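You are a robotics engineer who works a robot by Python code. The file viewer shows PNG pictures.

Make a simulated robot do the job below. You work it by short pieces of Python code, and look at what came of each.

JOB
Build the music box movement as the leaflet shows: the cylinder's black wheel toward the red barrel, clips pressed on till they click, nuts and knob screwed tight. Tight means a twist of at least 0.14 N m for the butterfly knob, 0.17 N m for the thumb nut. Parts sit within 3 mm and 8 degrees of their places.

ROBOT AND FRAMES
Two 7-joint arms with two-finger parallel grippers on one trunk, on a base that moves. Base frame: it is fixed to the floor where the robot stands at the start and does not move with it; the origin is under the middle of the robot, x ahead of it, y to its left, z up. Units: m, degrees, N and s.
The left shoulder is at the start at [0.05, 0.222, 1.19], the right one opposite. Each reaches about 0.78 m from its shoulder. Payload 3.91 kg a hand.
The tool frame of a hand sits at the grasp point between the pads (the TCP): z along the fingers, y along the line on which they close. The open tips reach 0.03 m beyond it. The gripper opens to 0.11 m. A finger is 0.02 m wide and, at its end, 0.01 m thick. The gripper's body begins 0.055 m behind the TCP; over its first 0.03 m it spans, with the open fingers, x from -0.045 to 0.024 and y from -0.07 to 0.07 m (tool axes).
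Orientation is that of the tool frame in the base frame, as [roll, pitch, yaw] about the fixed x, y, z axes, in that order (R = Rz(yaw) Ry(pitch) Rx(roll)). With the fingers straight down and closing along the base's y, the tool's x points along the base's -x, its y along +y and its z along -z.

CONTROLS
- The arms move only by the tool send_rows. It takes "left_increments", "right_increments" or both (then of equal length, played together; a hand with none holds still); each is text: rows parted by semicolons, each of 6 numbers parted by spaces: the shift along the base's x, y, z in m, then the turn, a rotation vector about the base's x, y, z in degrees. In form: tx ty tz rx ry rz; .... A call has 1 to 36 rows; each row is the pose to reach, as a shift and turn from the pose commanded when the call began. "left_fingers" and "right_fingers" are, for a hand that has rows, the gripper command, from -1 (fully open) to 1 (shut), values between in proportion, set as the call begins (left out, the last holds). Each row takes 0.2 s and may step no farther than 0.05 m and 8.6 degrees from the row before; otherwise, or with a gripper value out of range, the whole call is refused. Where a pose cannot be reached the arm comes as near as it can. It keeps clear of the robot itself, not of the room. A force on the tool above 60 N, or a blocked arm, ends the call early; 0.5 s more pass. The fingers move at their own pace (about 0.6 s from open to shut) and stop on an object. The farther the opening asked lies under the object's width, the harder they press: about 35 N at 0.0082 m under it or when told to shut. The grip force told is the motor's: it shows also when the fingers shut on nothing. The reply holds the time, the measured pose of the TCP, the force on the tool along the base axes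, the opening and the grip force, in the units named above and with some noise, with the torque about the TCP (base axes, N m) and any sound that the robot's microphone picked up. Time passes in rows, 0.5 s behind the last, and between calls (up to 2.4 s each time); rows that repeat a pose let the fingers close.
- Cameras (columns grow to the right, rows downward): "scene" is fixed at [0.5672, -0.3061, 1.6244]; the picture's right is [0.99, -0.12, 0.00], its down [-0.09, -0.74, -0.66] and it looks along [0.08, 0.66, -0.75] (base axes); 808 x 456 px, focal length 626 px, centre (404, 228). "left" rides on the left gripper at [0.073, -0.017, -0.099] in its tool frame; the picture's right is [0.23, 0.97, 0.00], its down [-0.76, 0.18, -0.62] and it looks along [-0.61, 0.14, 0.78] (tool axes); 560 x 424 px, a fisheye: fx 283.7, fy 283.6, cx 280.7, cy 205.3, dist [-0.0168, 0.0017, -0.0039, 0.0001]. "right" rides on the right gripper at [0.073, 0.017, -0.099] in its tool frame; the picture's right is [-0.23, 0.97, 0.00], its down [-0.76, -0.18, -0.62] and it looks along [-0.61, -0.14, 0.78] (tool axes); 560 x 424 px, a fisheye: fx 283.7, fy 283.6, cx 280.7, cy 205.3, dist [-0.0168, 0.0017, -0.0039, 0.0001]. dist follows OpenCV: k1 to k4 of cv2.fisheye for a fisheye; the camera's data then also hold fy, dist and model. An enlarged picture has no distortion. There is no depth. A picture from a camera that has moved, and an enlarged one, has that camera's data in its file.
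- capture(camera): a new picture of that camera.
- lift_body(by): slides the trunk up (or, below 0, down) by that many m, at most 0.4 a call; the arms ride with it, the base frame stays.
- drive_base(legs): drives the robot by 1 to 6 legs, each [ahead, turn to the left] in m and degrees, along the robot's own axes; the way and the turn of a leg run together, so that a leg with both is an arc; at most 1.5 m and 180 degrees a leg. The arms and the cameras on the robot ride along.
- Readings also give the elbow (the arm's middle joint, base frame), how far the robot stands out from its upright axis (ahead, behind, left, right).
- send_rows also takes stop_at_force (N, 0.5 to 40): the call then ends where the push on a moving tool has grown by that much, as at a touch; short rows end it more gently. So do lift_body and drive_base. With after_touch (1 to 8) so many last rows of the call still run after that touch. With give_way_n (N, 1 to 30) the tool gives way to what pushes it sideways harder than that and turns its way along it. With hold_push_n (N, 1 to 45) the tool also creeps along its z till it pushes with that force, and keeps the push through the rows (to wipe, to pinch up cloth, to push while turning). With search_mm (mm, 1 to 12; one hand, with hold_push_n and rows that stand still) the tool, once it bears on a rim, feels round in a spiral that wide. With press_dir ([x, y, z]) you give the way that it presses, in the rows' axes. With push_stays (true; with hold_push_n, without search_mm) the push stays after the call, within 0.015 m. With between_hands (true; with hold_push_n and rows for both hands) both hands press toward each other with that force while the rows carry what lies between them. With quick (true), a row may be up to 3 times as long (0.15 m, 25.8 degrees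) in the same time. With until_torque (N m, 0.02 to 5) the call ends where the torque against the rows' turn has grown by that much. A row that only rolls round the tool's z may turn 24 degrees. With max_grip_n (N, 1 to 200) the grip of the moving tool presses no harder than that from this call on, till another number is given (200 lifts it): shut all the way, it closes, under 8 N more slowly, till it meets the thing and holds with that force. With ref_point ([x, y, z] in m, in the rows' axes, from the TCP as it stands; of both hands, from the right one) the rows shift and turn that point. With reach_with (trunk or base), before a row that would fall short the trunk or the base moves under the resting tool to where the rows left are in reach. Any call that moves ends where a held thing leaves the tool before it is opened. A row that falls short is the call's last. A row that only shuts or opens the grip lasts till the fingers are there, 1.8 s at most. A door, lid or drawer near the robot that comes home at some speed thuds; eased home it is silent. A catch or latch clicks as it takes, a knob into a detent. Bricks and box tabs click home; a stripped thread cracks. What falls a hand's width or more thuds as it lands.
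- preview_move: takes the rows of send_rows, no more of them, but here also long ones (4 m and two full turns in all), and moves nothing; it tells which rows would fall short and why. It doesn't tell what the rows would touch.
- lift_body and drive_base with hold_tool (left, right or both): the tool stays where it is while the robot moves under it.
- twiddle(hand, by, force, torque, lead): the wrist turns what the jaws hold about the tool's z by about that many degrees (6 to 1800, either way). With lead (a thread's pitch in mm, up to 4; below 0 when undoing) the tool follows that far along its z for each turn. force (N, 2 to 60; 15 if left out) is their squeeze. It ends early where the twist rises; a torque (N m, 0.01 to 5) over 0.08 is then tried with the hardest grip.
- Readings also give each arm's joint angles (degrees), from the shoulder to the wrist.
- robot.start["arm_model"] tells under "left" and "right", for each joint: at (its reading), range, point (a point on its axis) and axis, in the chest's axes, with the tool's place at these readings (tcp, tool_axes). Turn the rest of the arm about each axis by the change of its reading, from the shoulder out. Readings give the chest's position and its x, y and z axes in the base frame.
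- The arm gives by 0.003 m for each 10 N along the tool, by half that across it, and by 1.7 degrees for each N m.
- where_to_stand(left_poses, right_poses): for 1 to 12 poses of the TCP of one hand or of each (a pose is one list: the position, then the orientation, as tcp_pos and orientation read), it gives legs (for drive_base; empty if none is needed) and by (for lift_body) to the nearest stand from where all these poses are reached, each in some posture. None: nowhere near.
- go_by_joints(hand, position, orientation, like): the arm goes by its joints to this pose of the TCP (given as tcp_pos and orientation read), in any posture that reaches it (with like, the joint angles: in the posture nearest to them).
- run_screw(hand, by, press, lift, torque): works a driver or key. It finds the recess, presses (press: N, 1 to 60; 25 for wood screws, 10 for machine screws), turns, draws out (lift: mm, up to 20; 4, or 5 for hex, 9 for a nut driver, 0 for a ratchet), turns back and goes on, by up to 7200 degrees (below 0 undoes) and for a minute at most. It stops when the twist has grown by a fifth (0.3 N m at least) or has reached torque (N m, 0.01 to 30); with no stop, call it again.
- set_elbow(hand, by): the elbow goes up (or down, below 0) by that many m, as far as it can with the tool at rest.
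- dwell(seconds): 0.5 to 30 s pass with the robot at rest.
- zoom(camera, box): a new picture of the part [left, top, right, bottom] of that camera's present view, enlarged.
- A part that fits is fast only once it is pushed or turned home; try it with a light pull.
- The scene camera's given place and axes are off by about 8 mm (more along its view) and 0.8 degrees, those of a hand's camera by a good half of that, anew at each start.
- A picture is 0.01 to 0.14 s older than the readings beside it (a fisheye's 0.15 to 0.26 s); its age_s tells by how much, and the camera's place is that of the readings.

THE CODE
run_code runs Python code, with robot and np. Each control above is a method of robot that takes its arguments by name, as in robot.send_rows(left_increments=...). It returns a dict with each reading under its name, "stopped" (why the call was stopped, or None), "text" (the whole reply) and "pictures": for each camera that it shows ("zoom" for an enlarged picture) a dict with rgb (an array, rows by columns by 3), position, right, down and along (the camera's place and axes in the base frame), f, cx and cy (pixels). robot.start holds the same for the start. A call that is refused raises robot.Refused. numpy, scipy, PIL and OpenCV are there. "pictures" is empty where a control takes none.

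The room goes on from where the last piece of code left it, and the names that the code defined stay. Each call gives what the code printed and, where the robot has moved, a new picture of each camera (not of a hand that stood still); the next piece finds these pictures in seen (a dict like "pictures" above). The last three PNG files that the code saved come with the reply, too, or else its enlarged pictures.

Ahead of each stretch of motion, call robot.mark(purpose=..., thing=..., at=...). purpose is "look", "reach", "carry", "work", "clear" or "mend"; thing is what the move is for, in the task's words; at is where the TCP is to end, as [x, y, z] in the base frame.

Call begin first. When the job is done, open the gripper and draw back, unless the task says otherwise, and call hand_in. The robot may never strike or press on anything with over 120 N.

Request:
begin()

```text
The code runs in /workdir/runs/start0.
time_s: 0.0
left_tcp_pos: [0.4769, 0.2227, 1.1672]
left_orientation: [180.0, 0.0, -179.8]
left_contact_force: [-0.5, 0.3, 0.0]
left_torque: [0.02, 0.0, -0.02]
left_width: 0.1099
left_grasp_force: 0.0
left_joint angles: [109.0, 41.7, -86.3, 85.0, 103.3, -107.3, 45.9]
left_elbow: [0.2732, 0.4057, 1.2694]
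right_tcp_pos: [0.4026, -0.026, 1.1688]
right_orientation: [180.0, 0.1, 180.0]
right_contact_force: [0.2, -0.4, -0.1]
right_torque: [0.02, -0.02, -0.01]
right_width: 0.1101
right_grasp_force: 0.1
right_joint angles: [102.4, 16.5, -73.3, 91.7, -76.8, 109.4, -100.8]
right_elbow: [0.3334, -0.2884, 1.2579]
trunk travel left (down, up): [-0.432, 0.051]
robot x, y, heading: [0.0042, -0.0029, -0.2]
stands out: [0.525, 0.293, 0.47, 0.352]
chest position: [0.0007, 0.0001, 1.1888]
chest axes: [[1.0, 0.0, 0.0], [0.0, 1.0, 0.0], [0.0, 0.0, 1.0]]
at 0 s; pictures: scene, right, left
```

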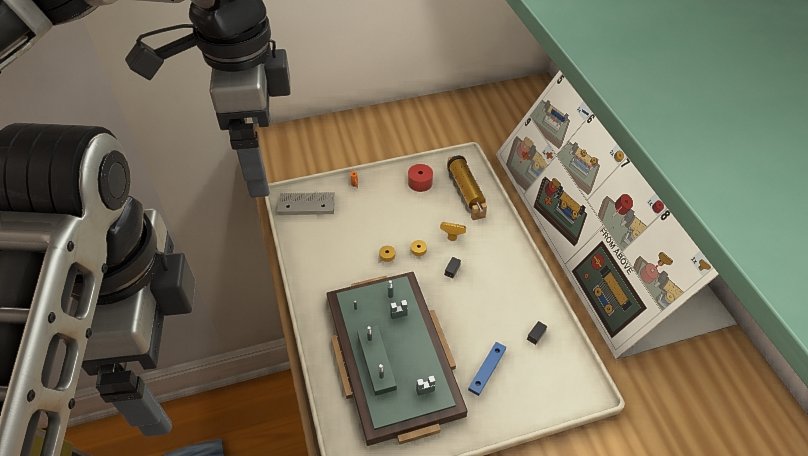

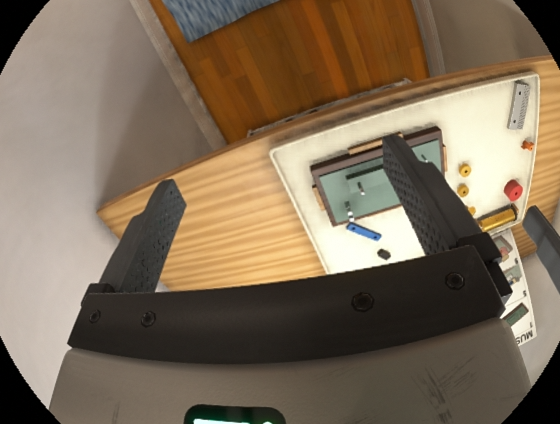

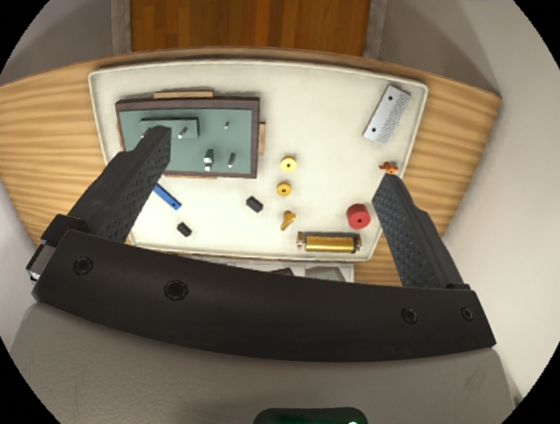

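```python
from PIL import Image
import cv2
print(robot.start.keys())
for k,v in robot.start['pictures'].items():
    print(k,{a:(b if a!='rgb' else b.shape) for a,b in v.items()})
print(robot.start['arm_model'])
r=robot.zoom(camera='scene',box=[480,60,730,370])
z=r['pictures']['zoom']; print(z['rgb'].shape, r['text'])
Image.fromarray(z['rgb']).save('a.png')
```

```text
dict_keys(['stopped', 'text', 'time_s', 'left_tcp_pos', 'left_orientation', 'left_contact_force', 'left_torque', 'left_width', 'left_grasp_force', 'left_joint angles', 'left_elbow', 'right_tcp_pos', 'right_orientation', 'right_contact_force', 'right_torque', 'right_width', 'right_grasp_force', 'right_joint angles', 'right_elbow', 'trunk travel left (down, up)', 'robot x, y, heading', 'stands out', 'chest position', 'chest axes', 'pictures', 'arm_model'])
scene {'position': array([ 0.5672, -0.3061,  1.6244]), 'right': array([ 0.9928, -0.1197,  0.    ]), 'down': array([-0.0898, -0.7449, -0.661 ]), 'along': array([ 0.0791,  0.6563, -0.7503]), 'f': 626.4, 'cx': 404.0, 'cy': 228.0, 'age_s': 0.039, 'rgb': (456, 808, 3)}
right {'position': array([ 0.3281, -0.01  ,  1.2659]), 'right': array([0.2272, 0.9738, 0.0013]), 'down': array([ 0.7616, -0.1786,  0.623 ]), 'along': array([ 0.6069, -0.1405, -0.7823]), 'f': 283.7, 'cx': 280.7, 'cy': 205.3, 'fy': 283.6, 'dist': array([-0.0168,  0.0017, -0.0039,  0.0001]), 'model': 'fisheye', 'age_s': 0.233, 'rgb': (424, 560, 3)}
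left {'position': array([0.4024, 0.2055, 1.2681]), 'right': array([-2.300e-01,  9.732e-01, -4.000e-04]), 'down': array([0.7607, 0.18  , 0.6237]), 'along': array([ 0.607 ,  0.1431, -0.7817]), 'f': 283.7, 'cx': 280.7, 'cy': 205.3, 'fy': 283.6, 'dist': array([-0.0168,  0.0017, -0.0039,  0.0001]), 'model': 'fisheye', 'age_s': 0.18, 'rgb': (424, 560, 3)}
{'left': {'at': [109.04, 41.69, -86.27, 85.01, 103.26, -107.32, 45.9], 'range': [[-66.0, 170.0], [-23.0, 147.0], [-147.0, 147.0], [2.0, 144.0], [-164.0, 164.0], [-115.0, 115.0], [-172.0, 172.0]], 'point': [[0.05, 0.1578, 0.0], [0.05, 0.2222, 0.0], [0.113, 0.2816, 0.0217], [0.2722, 0.4053, 0.078], [0.3465, 0.3568, 0.1099], [0.4768, 0.2227, 0.1683], [0.4768, 0.2227, 0.1133]], 'axis': [[0.0, -1.0, 0.0], [-0.3262, 0.0, 0.9453], [-0.7059, -0.6651, -0.2436], [0.3664, -0.0486, -0.9292], [-0.6653, 0.6844, -0.2981], [-0.7172, -0.6969, 0.0005], [0.0, 0.0007, 1.0]], 'slides': [False, False, False, False, False, False, False], 'tcp': [0.4768, 0.2226, -0.0217], 'tool_axes': [[-1.0, -0.0014, 0.0], [-0.0014, 1.0, -0.0007], [0.0, -0.0007, -1.0]]}, 'right': {'at': [102.4, 16.49, -73.32, 91.68, -76.78, 109.4, -100.79], 'range': [[-66.0, 170.0], [-23.0, 147.0], [-147.0, 147.0], [2.0, 144.0], [-164.0, 164.0], [-115.0, 115.0], [-172.0, 172.0]], 'point': [[0.05, -0.1578, 0.0], [0.05, -0.2222, 0.0], [0.1336, -0.2476, 0.0184], [0.3328, -0.2883, 0.068], [0.3679, -0.2081, 0.103], [0.4024, -0.0267, 0.1681], [0.4024, -0.0266, 0.1131]], 'axis': [[0.0, -1.0, 0.0], [0.2147, 0.0, -0.9767], [0.9365, -0.2838, 0.2058], [-0.2852, -0.2753, 0.9181], [0.1764, 0.9264, 0.3326], [-0.9823, 0.1871, 0.0], [0.0001, 0.0004, -1.0]], 'slides': [False, False, False, False, False, False, False], 'tcp': [0.4025, -0.0266, -0.0219], 'tool_axes': [[-1.0, -0.0002, -0.0001], [-0.0002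, 1.0, 0.0004], [0.0001, 0.0004, -1.0]]}}
(456, 808, 3) 1.47 times; it has an f, cx and cy of its own
at 0 s; pictures: a.png
```

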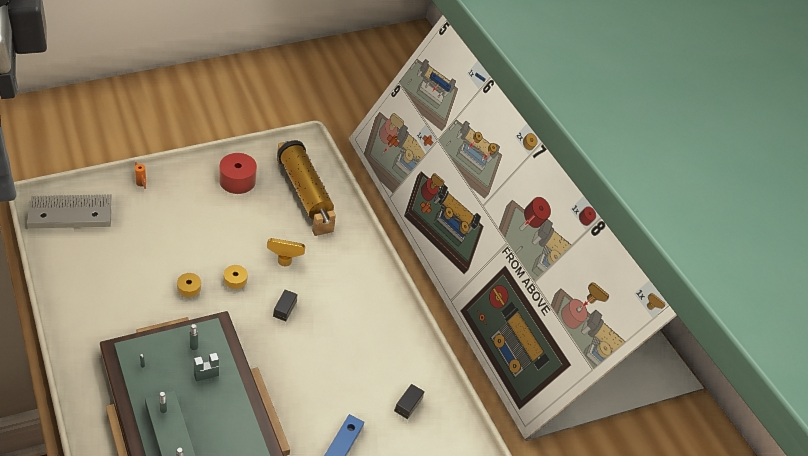

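```python
def zm(cam,box,name=None):
    r=robot.zoom(camera=cam,box=list(box)); z=r['pictures']['zoom']
    if name: Image.fromarray(z['rgb']).save(name)
    return z
Z1=zm('scene',[500,70,640,150],'a.png')
Z2=zm('scene',[495,130,635,210],'b.png')
Z3=zm('scene',[520,170,660,250],'c.png')
```

```text
at 0 s; pictures: a.png, b.png, c.png
```

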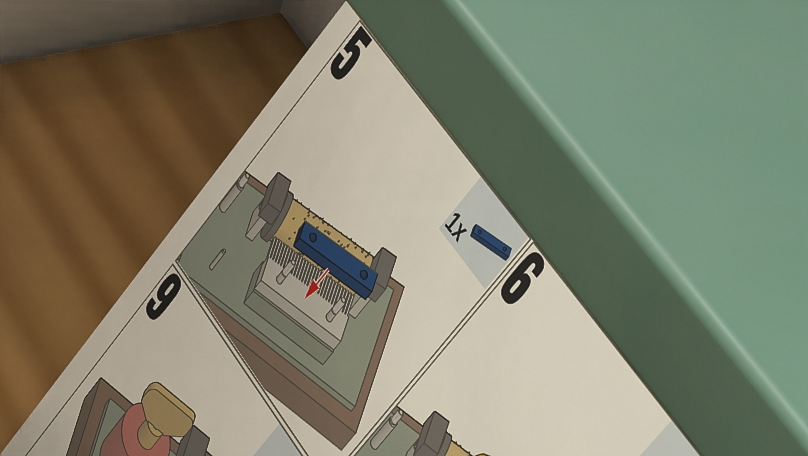

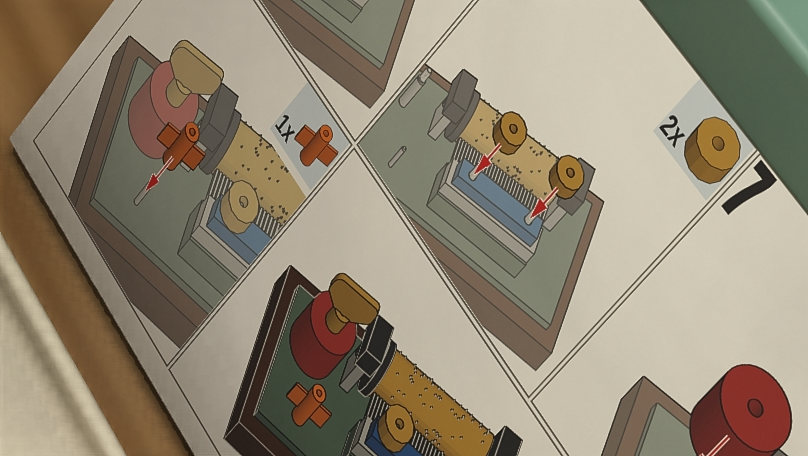

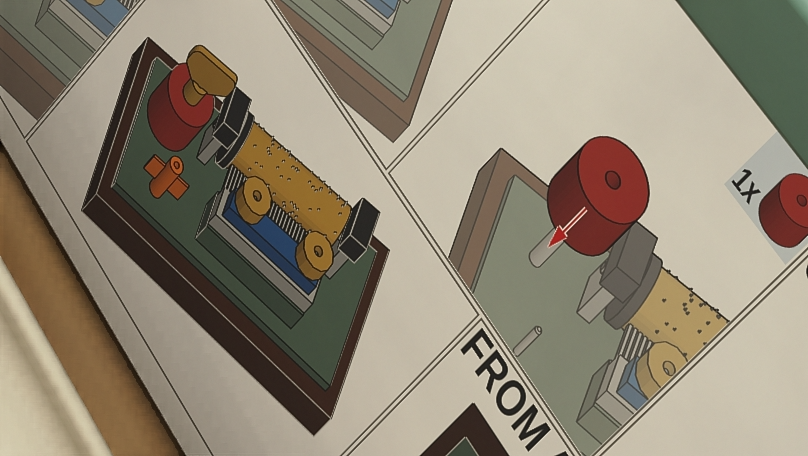

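```python
Z4=zm('scene',[550,240,700,340],'a.png')
Z5=zm('scene',[600,235,740,315],'b.png')
Z6=zm('right',[470,220,560,360],'c.png')
```

```text
at 0 s; pictures: a.png, b.png, c.png
```

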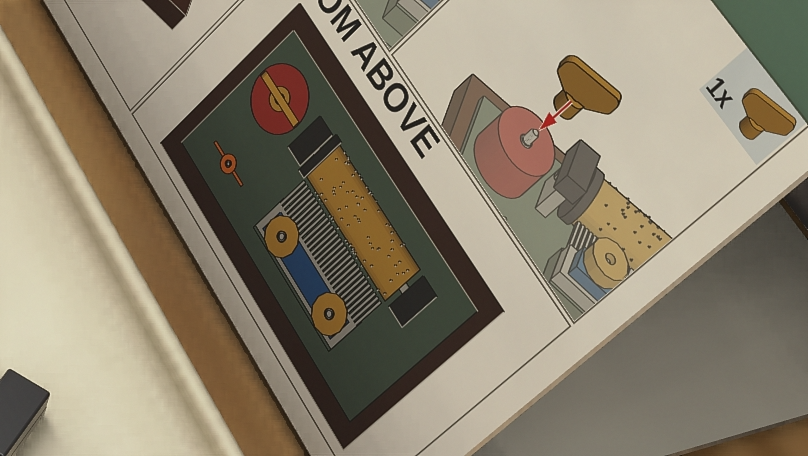

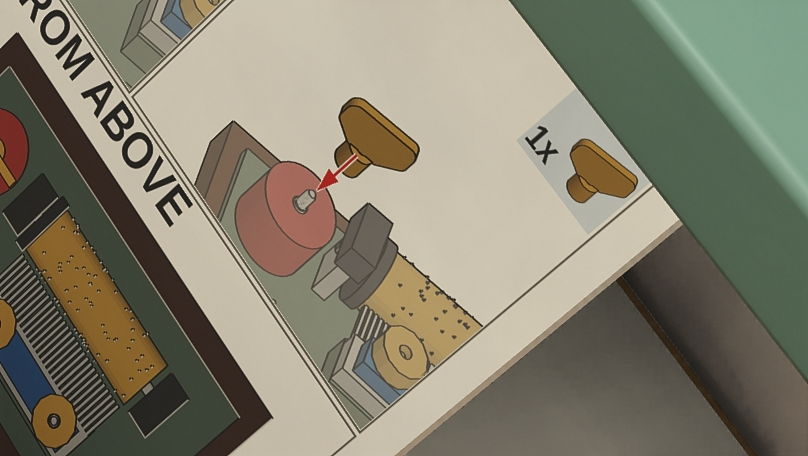

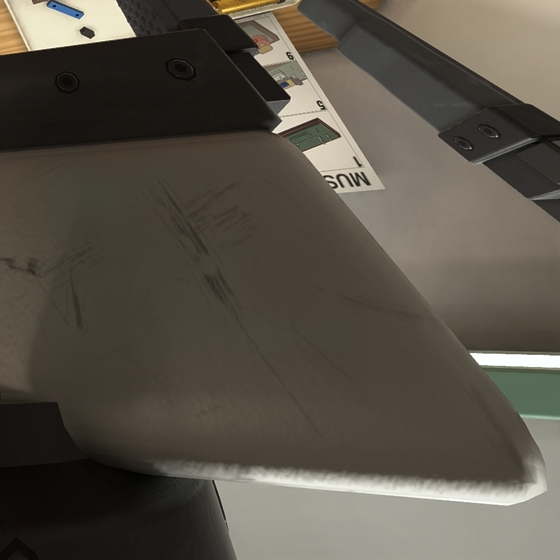

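```python
S1=zm('scene',[370,145,505,225],'a.png')
S2=zm('scene',[265,160,400,236],'b.png')
S3=zm('scene',[360,210,495,286],'c.png')
print({k:v for k,v in S1.items() if k!='rgb'})
```

```text
{'position': array([ 0.5672, -0.3061,  1.6244]), 'right': array([ 0.9928, -0.1197,  0.    ]), 'down': array([-0.0898, -0.7449, -0.661 ]), 'along': array([ 0.0791,  0.6563, -0.7503]), 'f': 3570.6, 'cx': 213.0, 'cy': 473.1, 'age_s': 0.039}
at 0 s; pictures: a.png, b.png, c.png
```

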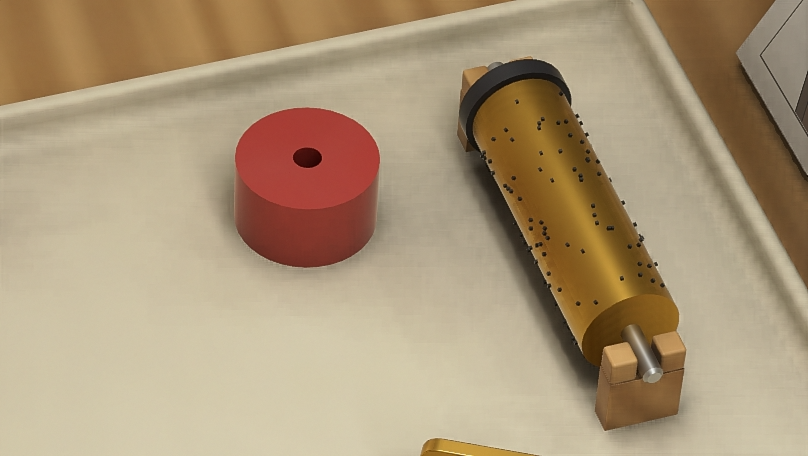

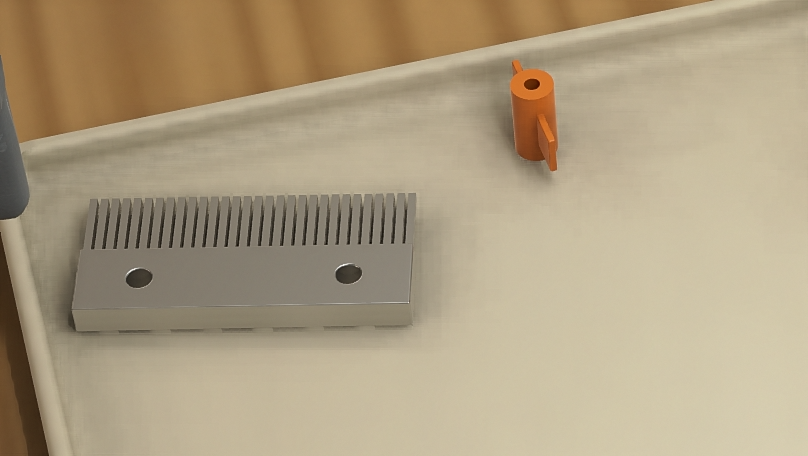

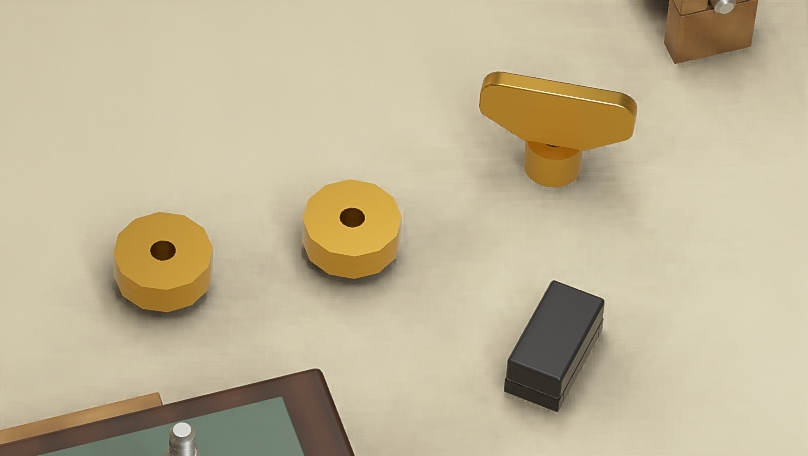

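```python
S4=zm('scene',[320,268,455,344],'a.png')
S5=zm('scene',[335,335,470,411],'b.png')
S6=zm('scene',[440,316,580,398],'c.png')
```

```text
at 0 s; pictures: a.png, b.png, c.png
```

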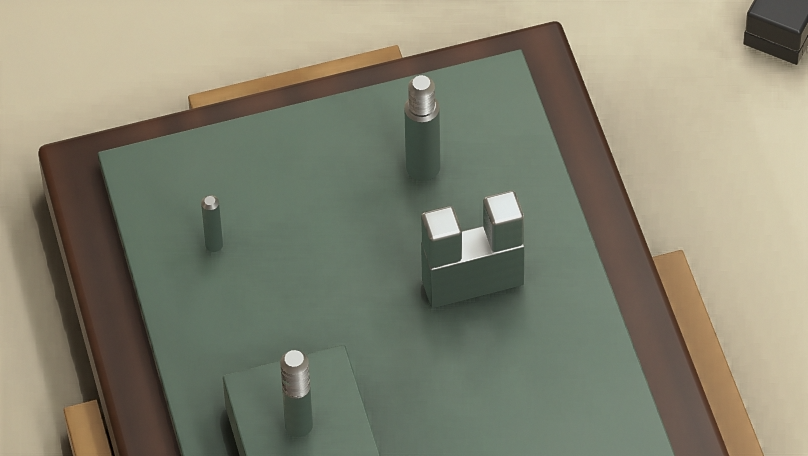

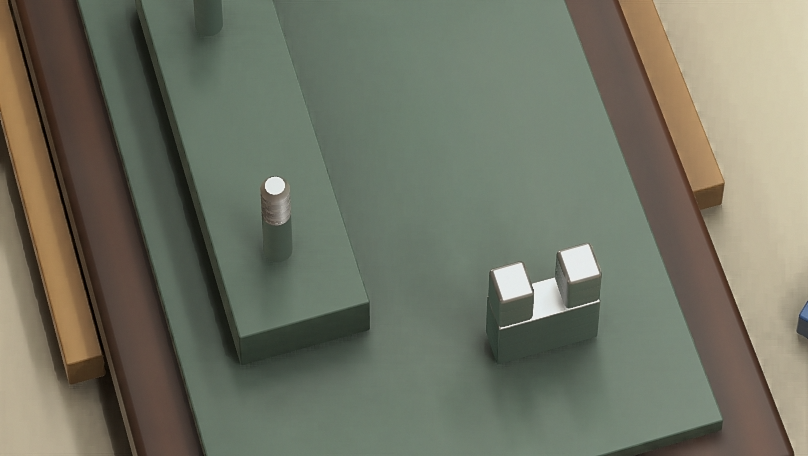

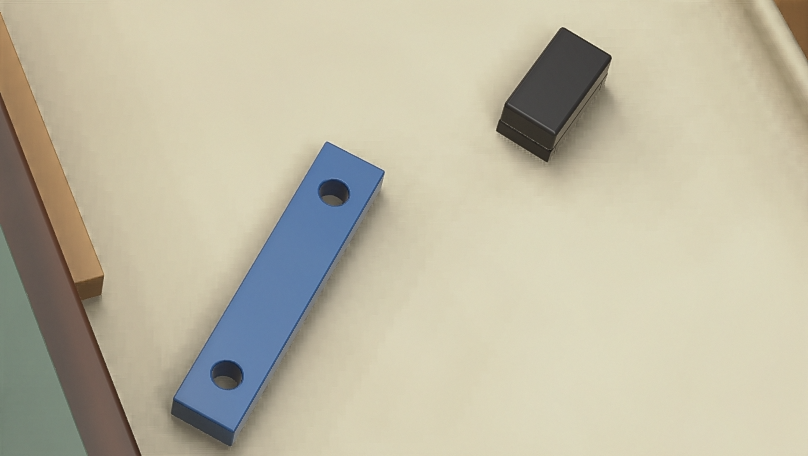

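```python
L1=zm('left',[150,85,270,205],'a.png')
L2=zm('left',[235,145,345,255],'b.png')
L3=zm('left',[285,170,385,270],'c.png')
for z in (L1,L2,L3): print({k:v for k,v in z.items() if k!='rgb'})
```

```text
{'position': array([0.4024, 0.2055, 1.2681]), 'right': array([-2.300e-01,  9.732e-01, -4.000e-04]), 'down': array([0.7607, 0.18  , 0.6237]), 'along': array([ 0.607 ,  0.1431, -0.7817]), 'f': 1121.6, 'cx': 602.2, 'cy': 557.4, 'age_s': 0.18}
{'position': array([0.4024, 0.2055, 1.2681]), 'right': array([-2.300e-01,  9.732e-01, -4.000e-04]), 'down': array([0.7607, 0.18  , 0.6237]), 'along': array([ 0.607 ,  0.1431, -0.7817]), 'f': 1398.4, 'cx': 231.2, 'cy': 307.5, 'age_s': 0.18}
{'position': array([0.4024, 0.2055, 1.2681]), 'right': array([-2.300e-01,  9.732e-01, -4.000e-04]), 'down': array([0.7607, 0.18  , 0.6237]), 'along': array([ 0.607 ,  0.1431, -0.7817]), 'f': 1479.3, 'cx': -23.0, 'cy': 196.4, 'age_s': 0.18}
at 0 s; pictures: a.png, b.png, c.png
```

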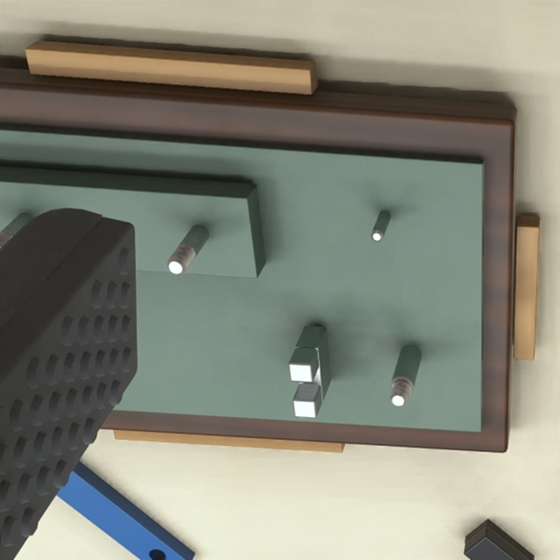

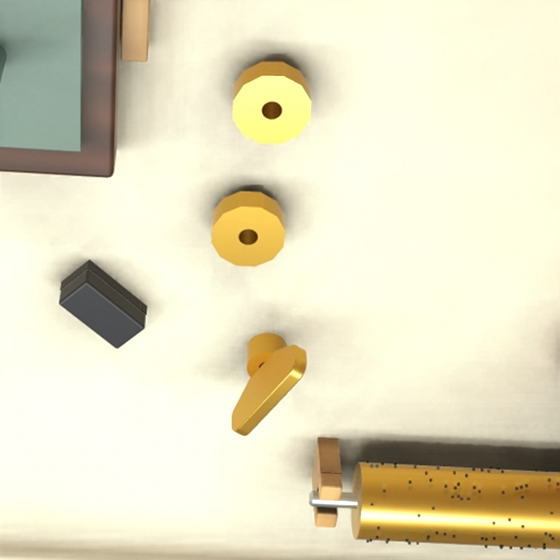

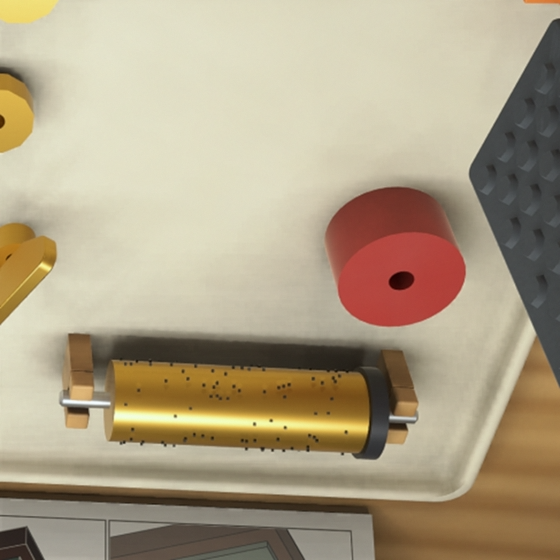

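```python
L4=zm('left',[335,75,445,185],'a.png')
R1=zm('right',[305,150,415,270],'b.png')
R2=zm('right',[430,110,545,240],'c.png')
for z in (L4,R1,R2): print({k:v for k,v in z.items() if k!='rgb'})
```

```text
{'position': array([0.4024, 0.2055, 1.2681]), 'right': array([-2.300e-01,  9.732e-01, -4.000e-04]), 'down': array([0.7607, 0.18  , 0.6237]), 'along': array([ 0.607 ,  0.1431, -0.7817]), 'f': 1056.5, 'cx': -205.6, 'cy': 621.9, 'age_s': 0.18}
{'position': array([ 0.3281, -0.01  ,  1.2659]), 'right': array([0.2272, 0.9738, 0.0013]), 'down': array([ 0.7616, -0.1786,  0.623 ]), 'along': array([ 0.6069, -0.1405, -0.7823]), 'f': 1195.2, 'cx': -85.5, 'cy': 257.2, 'age_s': 0.233}
{'position': array([ 0.3281, -0.01  ,  1.2659]), 'right': array([0.2272, 0.9738, 0.0013]), 'down': array([ 0.7616, -0.1786,  0.623 ]), 'along': array([ 0.6069, -0.1405, -0.7823]), 'f': 615.1, 'cx': -361.2, 'cy': 389.3, 'age_s': 0.233}
at 0 s; pictures: a.png, b.png, c.png
```

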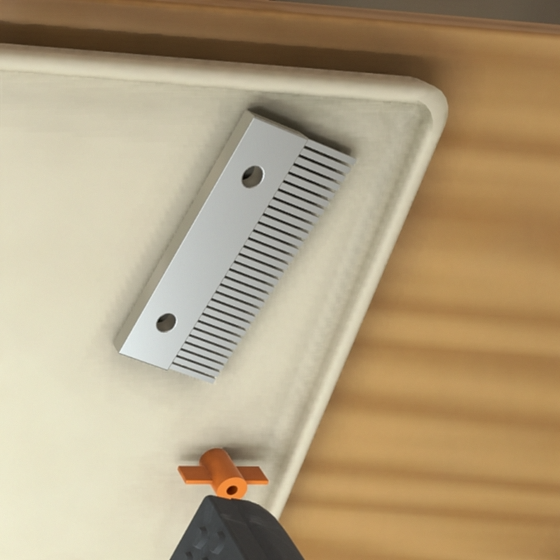

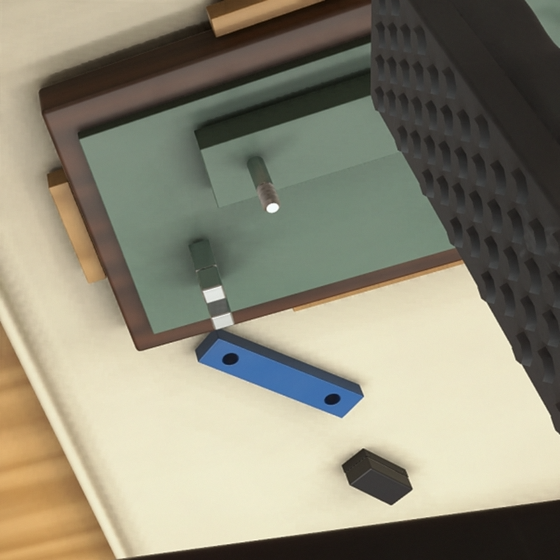

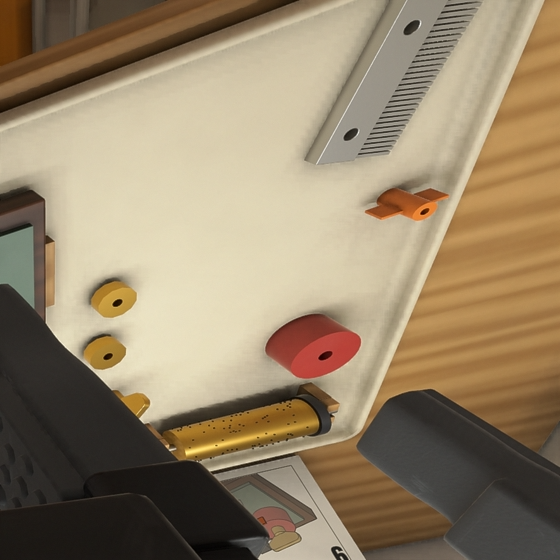

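```python
from scipy.spatial.transform import Rotation as Rot
from scipy.optimize import least_squares
np.set_printoptions(precision=4,suppress=True,linewidth=160)
def camR(p):
    M=np.array([p['right'],p['down'],p['along']]).T
    u,s,vt=np.linalg.svd(M); return u@vt
def cdir(p,u,v):
    if p.get('model')=='fisheye':
        K=np.array([[p['f'],0,p['cx']],[0,p['fy'],p['cy']],[0,0,1]])
        x=cv2.fisheye.undistortPoints(np.array([[[u,v]]],float),K,np.array(p['dist']))[0,0]
        d=np.array([x[0],x[1],1])
    else: d=np.array([(u-p['cx'])/p['f'],(v-p['cy'])/p['f'],1])
    return d/np.linalg.norm(d)
def ray(p,u,v): return np.array(p['position']),camR(p)@cdir(p,u,v)
def tri(obs,rayf=None):
    rayf=rayf or ray
    A=np.zeros((3,3));b=np.zeros(3);rs=[rayf(*o) for o in obs]
    for o,d in rs:
        M=np.eye(3)-np.outer(d,d);A+=M;b+=M@o
    X=np.linalg.solve(A,b)
    return X,[round(1000*np.linalg.norm(np.cross(X-o,d)),2) for o,d in rs]
OBS={
'studA':[(S4,294,358),(L1,175.5,267)],
'studB':[(S5,275,185.5),(R1,272.5,207.5)],
'pin':[(S4,210,200.5),(L1,376.5,236.5)],
'arbor':[(S4,421,83),(L1,398,400)],
'bA1':[(S4,441,221),(L1,301,371)],
'bA2':[(S4,504,206),(L1,305,408)],
'bB1':[(S5,511,282),(R1,213,294)],
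'bB2':[(S5,579,263),(R1,222,321)],
'nut1':[(S3,162.5,250),(L2,272,110),(R2,117.5,302)],
'nut2':[(S3,352,217),(L2,248,237),(R2,107.5,356.5)],
'barrel':[(S1,307,157.5),(L3,401,280),(R2,325.5,355)],
'fan':[(S2,532,84),(L4,232,490),(R2,425,211.5)],
'comb1':[(S2,139,277.5),(L4,252,177),(R2,412,27)],
'comb2':[(S2,348.5,273),(L4,166,322),(R2,351,134.5)],
'bar1':[(S6,226.5,375),(R1,230.5,359)],
'bar2':[(S6,333.5,192),(R1,332.5,399),(L1,157.5,556)],
'axle1':[(S1,653,375),(L3,62,400)],
}
for k,o in OBS.items(): print(k,*tri(o))
```

```text
studA [0.5712 0.1165 0.956 ] [np.float64(4.15), np.float64(4.15)]
studB [0.5814 0.0576 0.9545] [np.float64(7.25), np.float64(7.25)]
pin [0.5565 0.1713 0.9371] [np.float64(4.02), np.float64(4.02)]
arbor [0.605  0.1862 0.9511] [np.float64(4.83), np.float64(4.83)]
bA1 [0.6055 0.1535 0.9447] [np.float64(4.96), np.float64(4.96)]
bA2 [0.6197 0.1558 0.9445] [np.float64(5.04), np.float64(5.04)]
bB1 [0.6261 0.0377 0.9416] [np.float64(7.43), np.float64(7.43)]
bB2 [0.6402 0.0401 0.9415] [np.float64(7.57), np.float64(7.57)]
nut1 [0.6107 0.2667 0.906 ] [np.float64(9.64), np.float64(2.67), np.float64(8.63)]
nut2 [0.6582 0.271  0.9059] [np.float64(10.1), np.float64(3.08), np.float64(8.79)]
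barrel [0.681  0.4114 0.9178] [np.float64(11.61), np.float64(3.95), np.float64(8.81)]
fan [0.5745 0.4203 0.9196] [np.float64(10.99), np.float64(3.19), np.float64(8.96)]
comb1 [0.4683 0.3751 0.9069] [np.float64(9.7), np.float64(1.25), np.float64(9.23)]
comb2 [0.5219 0.3705 0.906 ] [np.float64(10.11), np.float64(2.35), np.float64(9.16)]
bar1 [0.7017 0.0479 0.9003] [np.float64(7.83), np.float64(7.83)]
bar2 [0.7355 0.0905 0.8986] [np.float64(9.34), np.float64(7.64), np.float64(2.88)]
axle1 [0.7589 0.3226 0.9204] [np.float64(6.63), np.float64(6.63)]
at 0 s; pictures: none, as the robot has not moved
```

```python
F1=zm('scene',[185,125,320,201],'a.png')
F2=zm('scene',[70,365,205,441],'b.png')
F3=zm('left',[20,60,540,330],'c.png')
print({k:v for k,v in F3.items() if k!='rgb'})
for i in range(4):
    r=robot.capture(camera='left'); print(r.keys(), r['pictures']['left']['position'],r['pictures']['left']['along'])
```

```text
{'position': array([0.4024, 0.2055, 1.2681]), 'right': array([-0.23  ,  0.9732, -0.0004]), 'down': array([0.7607, 0.18  , 0.6237]), 'along': array([ 0.607 ,  0.1431, -0.7817]), 'f': 173.7, 'cx': 281.6, 'cy': 294.4, 'age_s': 0.18}
dict_keys(['stopped', 'text', 'taken', 'pictures']) [0.4024 0.2055 1.2681] [ 0.607   0.1431 -0.7817]
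dict_keys(['stopped', 'text', 'taken', 'pictures']) [0.4024 0.2055 1.2681] [ 0.607   0.1431 -0.7817]
dict_keys(['stopped', 'text', 'taken', 'pictures']) [0.4024 0.2055 1.2681] [ 0.607   0.1431 -0.7817]
dict_keys(['stopped', 'text', 'taken', 'pictures']) [0.4024 0.2055 1.2681] [ 0.607   0.1431 -0.7817]
at 0 s; pictures: a.png, b.png, c.png
```

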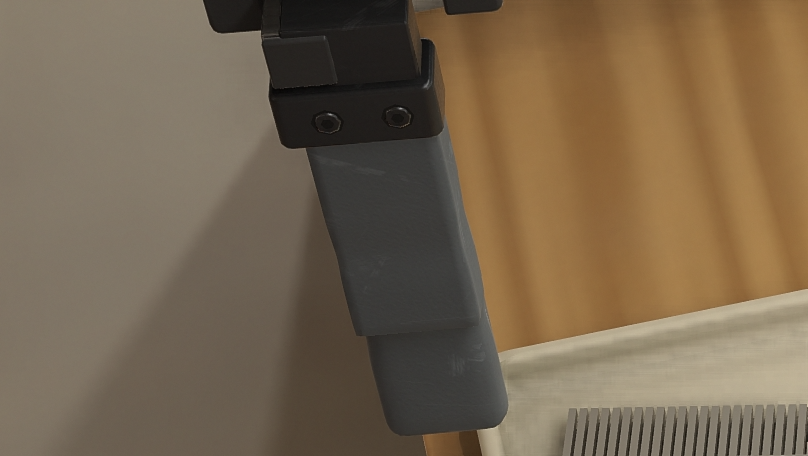

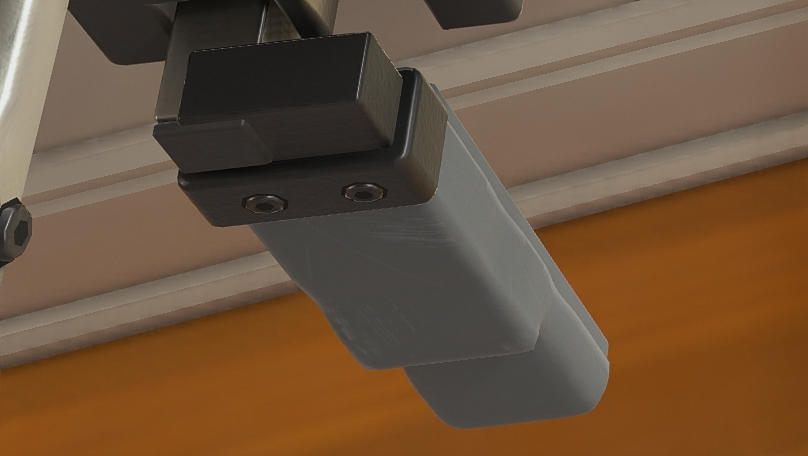

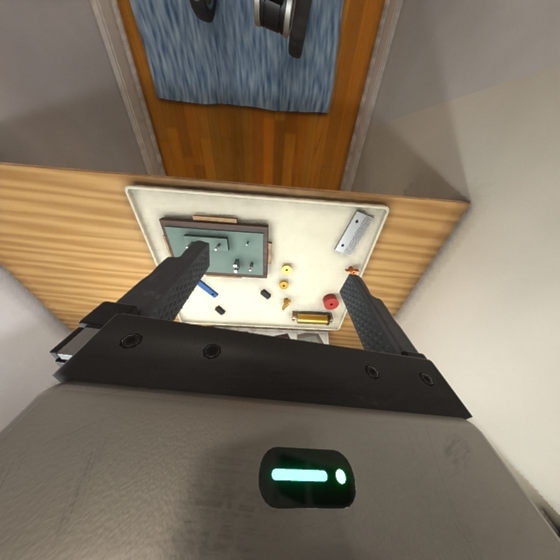

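```python
P0=robot.start['pictures']
def onz(p,u,v,z,rayf=None):
    o,d=(rayf or ray)(p,u,v); return o+d*(z-o[2])/d[2]
def proj(p,X):
    c=camR(p).T@(np.array(X)-p['position'])
    if p.get('model')=='fisheye':
        r=np.hypot(c[0],c[1]);th=np.arctan2(r,c[2]);k=p['dist']
        td=th*(1+k[0]*th**2+k[1]*th**4+k[2]*th**6+k[3]*th**8)
        return np.array([p['cx']+p['f']*td*c[0]/r,p['cy']+p['fy']*td*c[1]/r])
    return np.array([p['cx']+p['f']*c[0]/c[2],p['cy']+p['f']*c[1]/c[2]])
print('tip proj L far inner',proj(F1,[0.4768,0.2226+.055,1.1671-.03]),'near outer',proj(F1,[0.4768,0.2226-.065,1.1671-.03]))
print('tip proj R far inner',proj(F2,[0.4026,-.0263+.055,1.168-.03]),'near outer',proj(F2,[0.4026,-.0263-.065,1.168-.03]))
for nm,u,v,z in [('edge',0,162,.88),('edge corner',470,203,.88),('left side',362,345,.88),('floorL',340,188,0),('floorL',385,0,0),('floorR',165,175,0),('floorR',115,0,0),('wheel',297,57,0.08),('wheel',208,22,0.08),('tray',127,187,.89),('tray',388,205,.89),('tray',340,330,.89)]:
    print(nm,onz(F3,u,v,z))
for nm,u,v,z in [('edge',97,210,.88),('edge',250,138,.88),('floor',225,145,0),('floor',150,0,0),('cab',248,130,0),('cab',408,79,0)]:
    print(nm,onz(P0['right'],u,v,z))
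for nm,u,v,z in [('leaf',497,156,.885),('leaf',617,357,.885),('leafback',737,324,.885),('back',550,72,.885),('back',808,405,.885)]:
    print(nm,onz(P0['scene'],u,v,z))
for z in (1.1,1.2,1.3,1.35,1.4):
    print(z,onz(P0['scene'],505,0,z),onz(P0['scene'],808,365,z),onz(Z6,480,366,z),onz(Z6,560,369,z))
W=zm('right',[0,0,560,424],'a.png')
```

```text
tip proj L far inner [503.8392  88.3111] near outer [489.1982 531.1533]
tip proj R far inner [ 664.5488 -249.3663] near outer [560.5641 521.6683]
edge [ 0.526 -0.28   0.88 ]
edge corner [0.3875 0.5914 0.88  ]
left side [0.8694 0.6232 0.88  ]
floorL [0.4719 0.5978 0.    ]
floorL [-0.1625  0.4933 -0.    ]
floorR [ 0.6523 -0.4588  0.    ]
floorR [ 0.0839 -0.5501 -0.    ]
wheel [0.073  0.1934 0.08  ]
wheel [ 0.0726 -0.1669  0.08  ]
tray [ 0.513  -0.0648  0.89  ]
tray [0.428  0.4272 0.89  ]
tray [0.7988 0.4987 0.89  ]
edge [ 0.5524 -0.4543  0.88  ]
edge [ 0.492  -0.0947  0.88  ]
floor [ 0.8709 -0.4211  0.    ]
floor [ 0.059  -0.5336  0.    ]
cab [ 0.8217 -0.2855 -0.    ]
cab [0.7053 0.5204 0.    ]
leaf [0.8269 0.4879 0.885 ]
leaf [0.8993 0.0794 0.885 ]
leafback [1.0822 0.1093 0.885 ]
back [0.9874 0.7214 0.885 ]
back [ 1.1148 -0.0153  0.885 ]
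1.1 [0.8469 0.6282 1.1   ] [ 0.9773 -0.0622  1.1   ] [-2.9367 -2.1823  1.1   ] [-2.8375 -2.4594  1.1   ]
1.2 [0.7936 0.45   1.2   ] [ 0.8991 -0.1087  1.2   ] [-0.9688 -0.8729  1.2   ] [-0.9294 -0.983   1.2   ]
1.3 [0.7402 0.2719 1.3   ] [ 0.8209 -0.1552  1.3   ] [0.9992 0.4365 1.3   ] [0.9788 0.4935 1.3   ]
1.35 [0.7136 0.1828 1.35  ] [ 0.7818 -0.1785  1.35  ] [1.9831 1.0912 1.35  ] [1.9328 1.2317 1.35  ]
1.4 [0.6869 0.0937 1.4   ] [ 0.7427 -0.2017  1.4   ] [2.9671 1.7459 1.4   ] [2.8869 1.9699 1.4   ]
at 0 s; pictures: a.png
```

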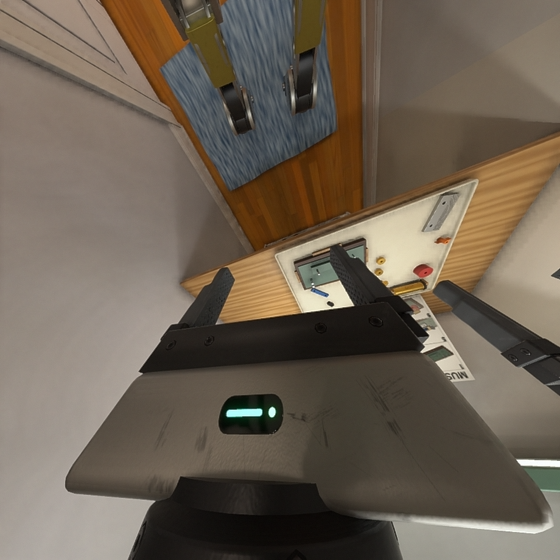

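```python
poses=[[0.75,0.375,0.94,180,0,-80],[0.615,0.1,0.96,180,0,-80],[0.79,0.12,0.925,180,0,-130],[0.495,0.375,0.92,180,0,-95],[0.575,0.09,0.96,180,0,-170],[0.575,0.42,0.93,180,0,-80]]
print(robot.where_to_stand(left_poses=poses))
print(robot.preview_move(left_increments="0.05 0.14 -0.15 0 0 100"))
print(robot.preview_move(left_increments="0.05 0.14 -0.15 0 0 -80"))
print(robot.preview_move(right_increments="-0.05 -0.1 -0.15 0 0 60"))
print([a for a in dir(robot) if not a.startswith('_')])
```

```text
{'stopped': None, 'text': 'legs: [[0.3, 0.0]]\nby: 0.0', 'legs': [[0.3, 0.0]], 'by': 0.0, 'pictures': {}}
{'stopped': None, 'text': 'every row is in reach', 'every row is in reach': '', 'pictures': {}}
{'stopped': None, 'text': 'every row is in reach', 'every row is in reach': '', 'pictures': {}}
{'stopped': None, 'text': 'every row is in reach', 'every row is in reach': '', 'pictures': {}}
['Refused', 'start']
at 0 s; pictures: scene
```

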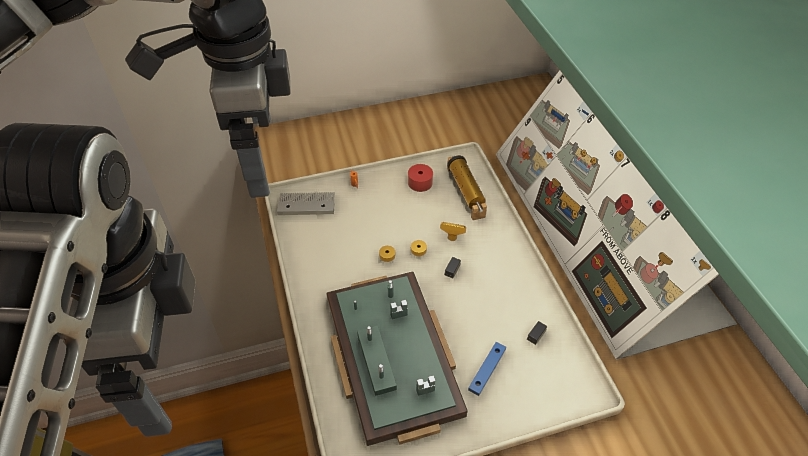

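```python
AM=robot.start['arm_model']
def fk(hand,q,chest=np.zeros(3),Rc=np.eye(3)):
    m=AM[hand];R=np.eye(3);t=np.zeros(3);pts=[];axs=[]
    for i in range(7):
        p=np.array(m['point'][i]);a=np.array(m['axis'][i]);a=a/np.linalg.norm(a)
        pts.append(R@p+t);axs.append(R@a)
        Ri=Rot.from_rotvec(a*np.radians(q[i]-m['at'][i])).as_matrix()
        t=t+R@(p-Ri@p);R=R@Ri
    T=R@np.array(m['tcp'])+t;RT=R@np.array(m['tool_axes']).T
    return chest+Rc@T,Rc@RT,chest+np.array(pts)@Rc.T,np.array(axs)@Rc.T
def Rrpy(o): return Rot.from_euler('xyz',o,degrees=True).as_matrix()
def iktrack(hand,q,T,RT,chest,n=30):
    q=np.array(q,float);T0,R0,_,_=fk(hand,q,chest);rv=Rot.from_matrix(RT@R0.T).as_rotvec()
    rg=np.array(AM[hand]['range'])
    for s in np.linspace(0,1,n+1)[1:]:
        Ts=T0+(T-T0)*s;Rs=Rot.from_rotvec(rv*s).as_matrix()@R0
        for it in range(4):
            t,R,p,a=fk(hand,q,chest)
            e=np.r_[Ts-t,Rot.from_matrix(Rs@R.T).as_rotvec()]
            J=np.vstack([np.cross(a,t-p).T,a.T])
            q=np.clip(q+np.degrees(J.T@np.linalg.solve(J@J.T+1e-5*np.eye(6),e)),rg[:,0],rg[:,1])
    t,R,p,a=fk(hand,q,chest);return q,p[3],np.linalg.norm(t-T)
ch=np.array([0.23,0,1.189]);q=AM['left']['at']
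for P in poses:
    q,el,er=iktrack('left',q,np.array(P[:3]),Rrpy(P[3:]),ch);print(P,q.round(0),el,round(er,4))
for P in [[0.55,-0.12,1.02,180,0,180],[0.55,-0.12,1.0,180,25,-115],[0.6,-0.14,1.0,180,25,-100],[0.66,-0.14,1.0,180,25,-90]]:
    q,el,er=iktrack('right',AM['right']['at'],np.array(P[:3]),Rrpy(P[3:]),ch);print(P,Rrpy(P[3:])[:,2],q.round(0),el,round(er,4))
# first BA
def camname(p):
    if abs(p['position'][2]-1.6244)<1e-3: return 'scene'
    return p.get('cam') or ('left' if p['position'][1]>0.1 else 'right')
CAL={'scene':np.zeros(6),'left':np.zeros(6),'right':np.zeros(6)}
def cpose(p,cal=None):
    c=(cal or CAL)[camname(p)];R=camR(p)
    return np.array(p['position'])+R@c[:3],R@Rot.from_rotvec(c[3:]).as_matrix()
def cray(p,u,v):
    o,R=cpose(p);return o,R@cdir(p,u,v)
names=list(OBS)
X0=np.array([tri(OBS[k])[0] for k in names])
def res(x):
    cal={'scene':x[:6],'left':x[6:12],'right':x[12:18]};tl=x[18];th=x[19];X=x[20:].reshape(-1,3);r=[]
    def e(p,u,v,P,s):
        o,R=cpose(p,cal);c=R.T@(P-o);return [(p['cx']+p['f']*c[0]/c[2]-u)/s,(p['cy']+p['f']*c[1]/c[2]-v)/s]
    for k,P in zip(names,X):
        for p,u,v in OBS[k]: r+=e(p,u,v,P,1)
    r+=e(F1,425,335,np.array([0.4769,0.2227-.055-th,1.1671-tl]),1e4)
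    r+=e(F1,452,433,np.array([0.4769,0.2227-.055-th,1.1671-tl]),5)
    r+=e(F2,527,423,np.array([0.4026,-.0263-.055-th,1.1675-tl]),7)
    r+=list(x[:3]/.007)+list(x[3:6]/np.radians(.7))+list(x[6:9]/.003)+list(x[9:12]/np.radians(.35))+list(x[12:15]/.003)+list(x[15:18]/np.radians(.35))+[(tl-.028)/.003,(th-.007)/.003]
    D=dict(zip(names,X))
    for a,b in [('studA','studB'),('bA1','bA2'),('bA1','bB1'),('bB1','bB2'),('nut1','nut2'),('comb1','comb2'),('bar1','bar2')]: r.append((D[a][2]-D[b][2])/.0001)
    return np.array(r)
s=least_squares(res,np.r_[np.zeros(18),.028,.007,X0.ravel()],x_scale=.001)
print(s.cost,s.x[:20]);
CAL={'scene':s.x[:6],'left':s.x[6:12],'right':s.x[12:18]}
LM=dict(zip(names,s.x[20:].reshape(-1,3)))
for k in names: print(k,LM[k])
```

```text
[0.75, 0.375, 0.94, 180, 0, -80] [ 88.  53. -98.  72.  92. -80. 119.] [0.4748 0.4478 1.1782] 0.0
[0.615, 0.1, 0.96, 180, 0, -80] [ 89.  35. -97. 112.  87. -84. 172.] [0.5358 0.3756 1.1835] 0.0
[0.79, 0.12, 0.925, 180, 0, -130] [ 85.  18. -97.  61.  90. -81.  93.] [0.5673 0.2977 1.1618] 0.0
[0.495, 0.375, 0.92, 180, 0, -95] [  85.   98. -104.  132.   78.  -75.  120.] [0.2571 0.5196 1.1864] 0.0
[0.575, 0.09, 0.96, 180, 0, -170] [ 89.  34. -97. 120.  86. -84.  96.] [0.5366 0.3742 1.1831] 0.0
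[0.575, 0.42, 0.93, 180, 0, -80] [  87.   88. -100.  112.   85.  -78.  125.] [0.3113 0.5188 1.1837] 0.0
[0.55, -0.12, 1.02, 180, 0, 180] [ 0.  0. -1.] [ 85.  41. -80. 129. -89.  97. -93.] [ 0.5158 -0.4043  1.1734] 0.0
[0.55, -0.12, 1.0, 180, 25, -115] [ 0.1786  0.383  -0.9063] [  72.   60.  -75.  140. -102.   72. -166.] [ 0.4398 -0.4697  1.1423] 0.0
[0.6, -0.14, 1.0, 180, 25, -100] [ 0.0734  0.4162 -0.9063] [  71.   59.  -71.  125.  -90.   73. -172.] [ 0.4424 -0.4673  1.1387] 0.0
[0.66, -0.14, 1.0, 180, 25, -90] [-0.      0.4226 -0.9063] [  65.   48.  -61.  107.  -88.   83. -172.] [ 0.4752 -0.433   1.1088] 0.0001
8.184864210313682 [-0.0023  0.0084  0.002  -0.0082  0.0108  0.0028 -0.0012  0.0034  0.0038  0.0023  0.0031 -0.0011  0.0028  0.0003 -0.0004 -0.0007  0.     -0.004   0.0264
  0.0089]
studA [0.5792 0.1116 0.9401]
studB [0.5884 0.0567 0.9401]
pin [0.5649 0.1685 0.9182]
arbor [0.6144 0.1837 0.9336]
bA1 [0.6147 0.15   0.9279]
bA2 [0.629  0.1522 0.9279]
bB1 [0.6335 0.036  0.9279]
bB2 [0.6477 0.0384 0.9279]
nut1 [0.619  0.2695 0.8915]
nut2 [0.6673 0.2739 0.8915]
barrel [0.6905 0.4173 0.9034]
fan [0.5824 0.4281 0.9032]
comb1 [0.4739 0.3837 0.8876]
comb2 [0.529  0.3783 0.8876]
bar1 [0.7102 0.0458 0.8864]
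bar2 [0.7453 0.089  0.8864]
axle1 [0.772  0.3241 0.9017]
at 0 s; pictures: none, as the robot has not moved
```

```python
print('wall',onz(P0['scene'],272,124,.875,cray),onz(P0['scene'],550,72,.875,cray),onz(F3,470,203,.875,cray))
for p in (L1,L2,L3,L4,F3,P0['left']): p['cam']='left'
for p in (R1,R2,Z6,W,P0['right']): p['cam']='right'
def zm(cam,box,name=None):
    r=robot.zoom(camera=cam,box=[int(round(b)) for b in box]); z=r['pictures']['zoom'];z['cam']=cam
    if name: Image.fromarray(z['rgb']).save(name)
    return z
robot.mark(purpose='reach',thing='cylinder',at=[0.763,0.38,0.92])
r=robot.drive_base(legs=[[0.19,-14]],hold_tool='both')
print(r['text'])
LAST=r
```

```text
wall [0.4447 0.6058 0.875 ] [0.9955 0.7007 0.875 ] [0.3903 0.5964 0.875 ]
time_s: 5.2
left_tcp_pos: [0.478, 0.221, 1.1678]
left_orientation: [-179.9, 0.0, 179.9]
left_contact_force: [0.2, -0.7, -0.5]
left_torque: [-0.01, -0.01, 0.0]
left_width: 0.1099
left_grasp_force: 0.1
left_joint angles: [157.0, 85.8, -113.1, 136.6, 127.3, -115.1, 72.4]
left_elbow: [0.3855, 0.4594, 1.2282]
right_tcp_pos: [0.4023, -0.0278, 1.1675]
right_orientation: [-179.8, 0.1, 179.6]
right_contact_force: [0.6, -0.4, 0.3]
right_torque: [0.0, 0.02, 0.0]
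right_width: 0.1101
right_grasp_force: 0.1
right_joint angles: [107.3, -0.3, -67.3, 113.2, -64.7, 102.9, -73.9]
right_elbow: [0.4594, -0.3023, 1.2827]
trunk travel left (down, up): [-0.432, 0.05]
robot x, y, heading: [0.188, -0.0229, -14.4]
stands out: [0.401, 0.293, 0.581, 0.293]
chest position: [0.1877, -0.0226, 1.1903]
chest axes: [[0.9693, -0.2457, -0.0001], [0.2457, 0.9693, 0.0], [0.0001, -0.0001, 1.0]]
at 5 s; pictures: scene
```

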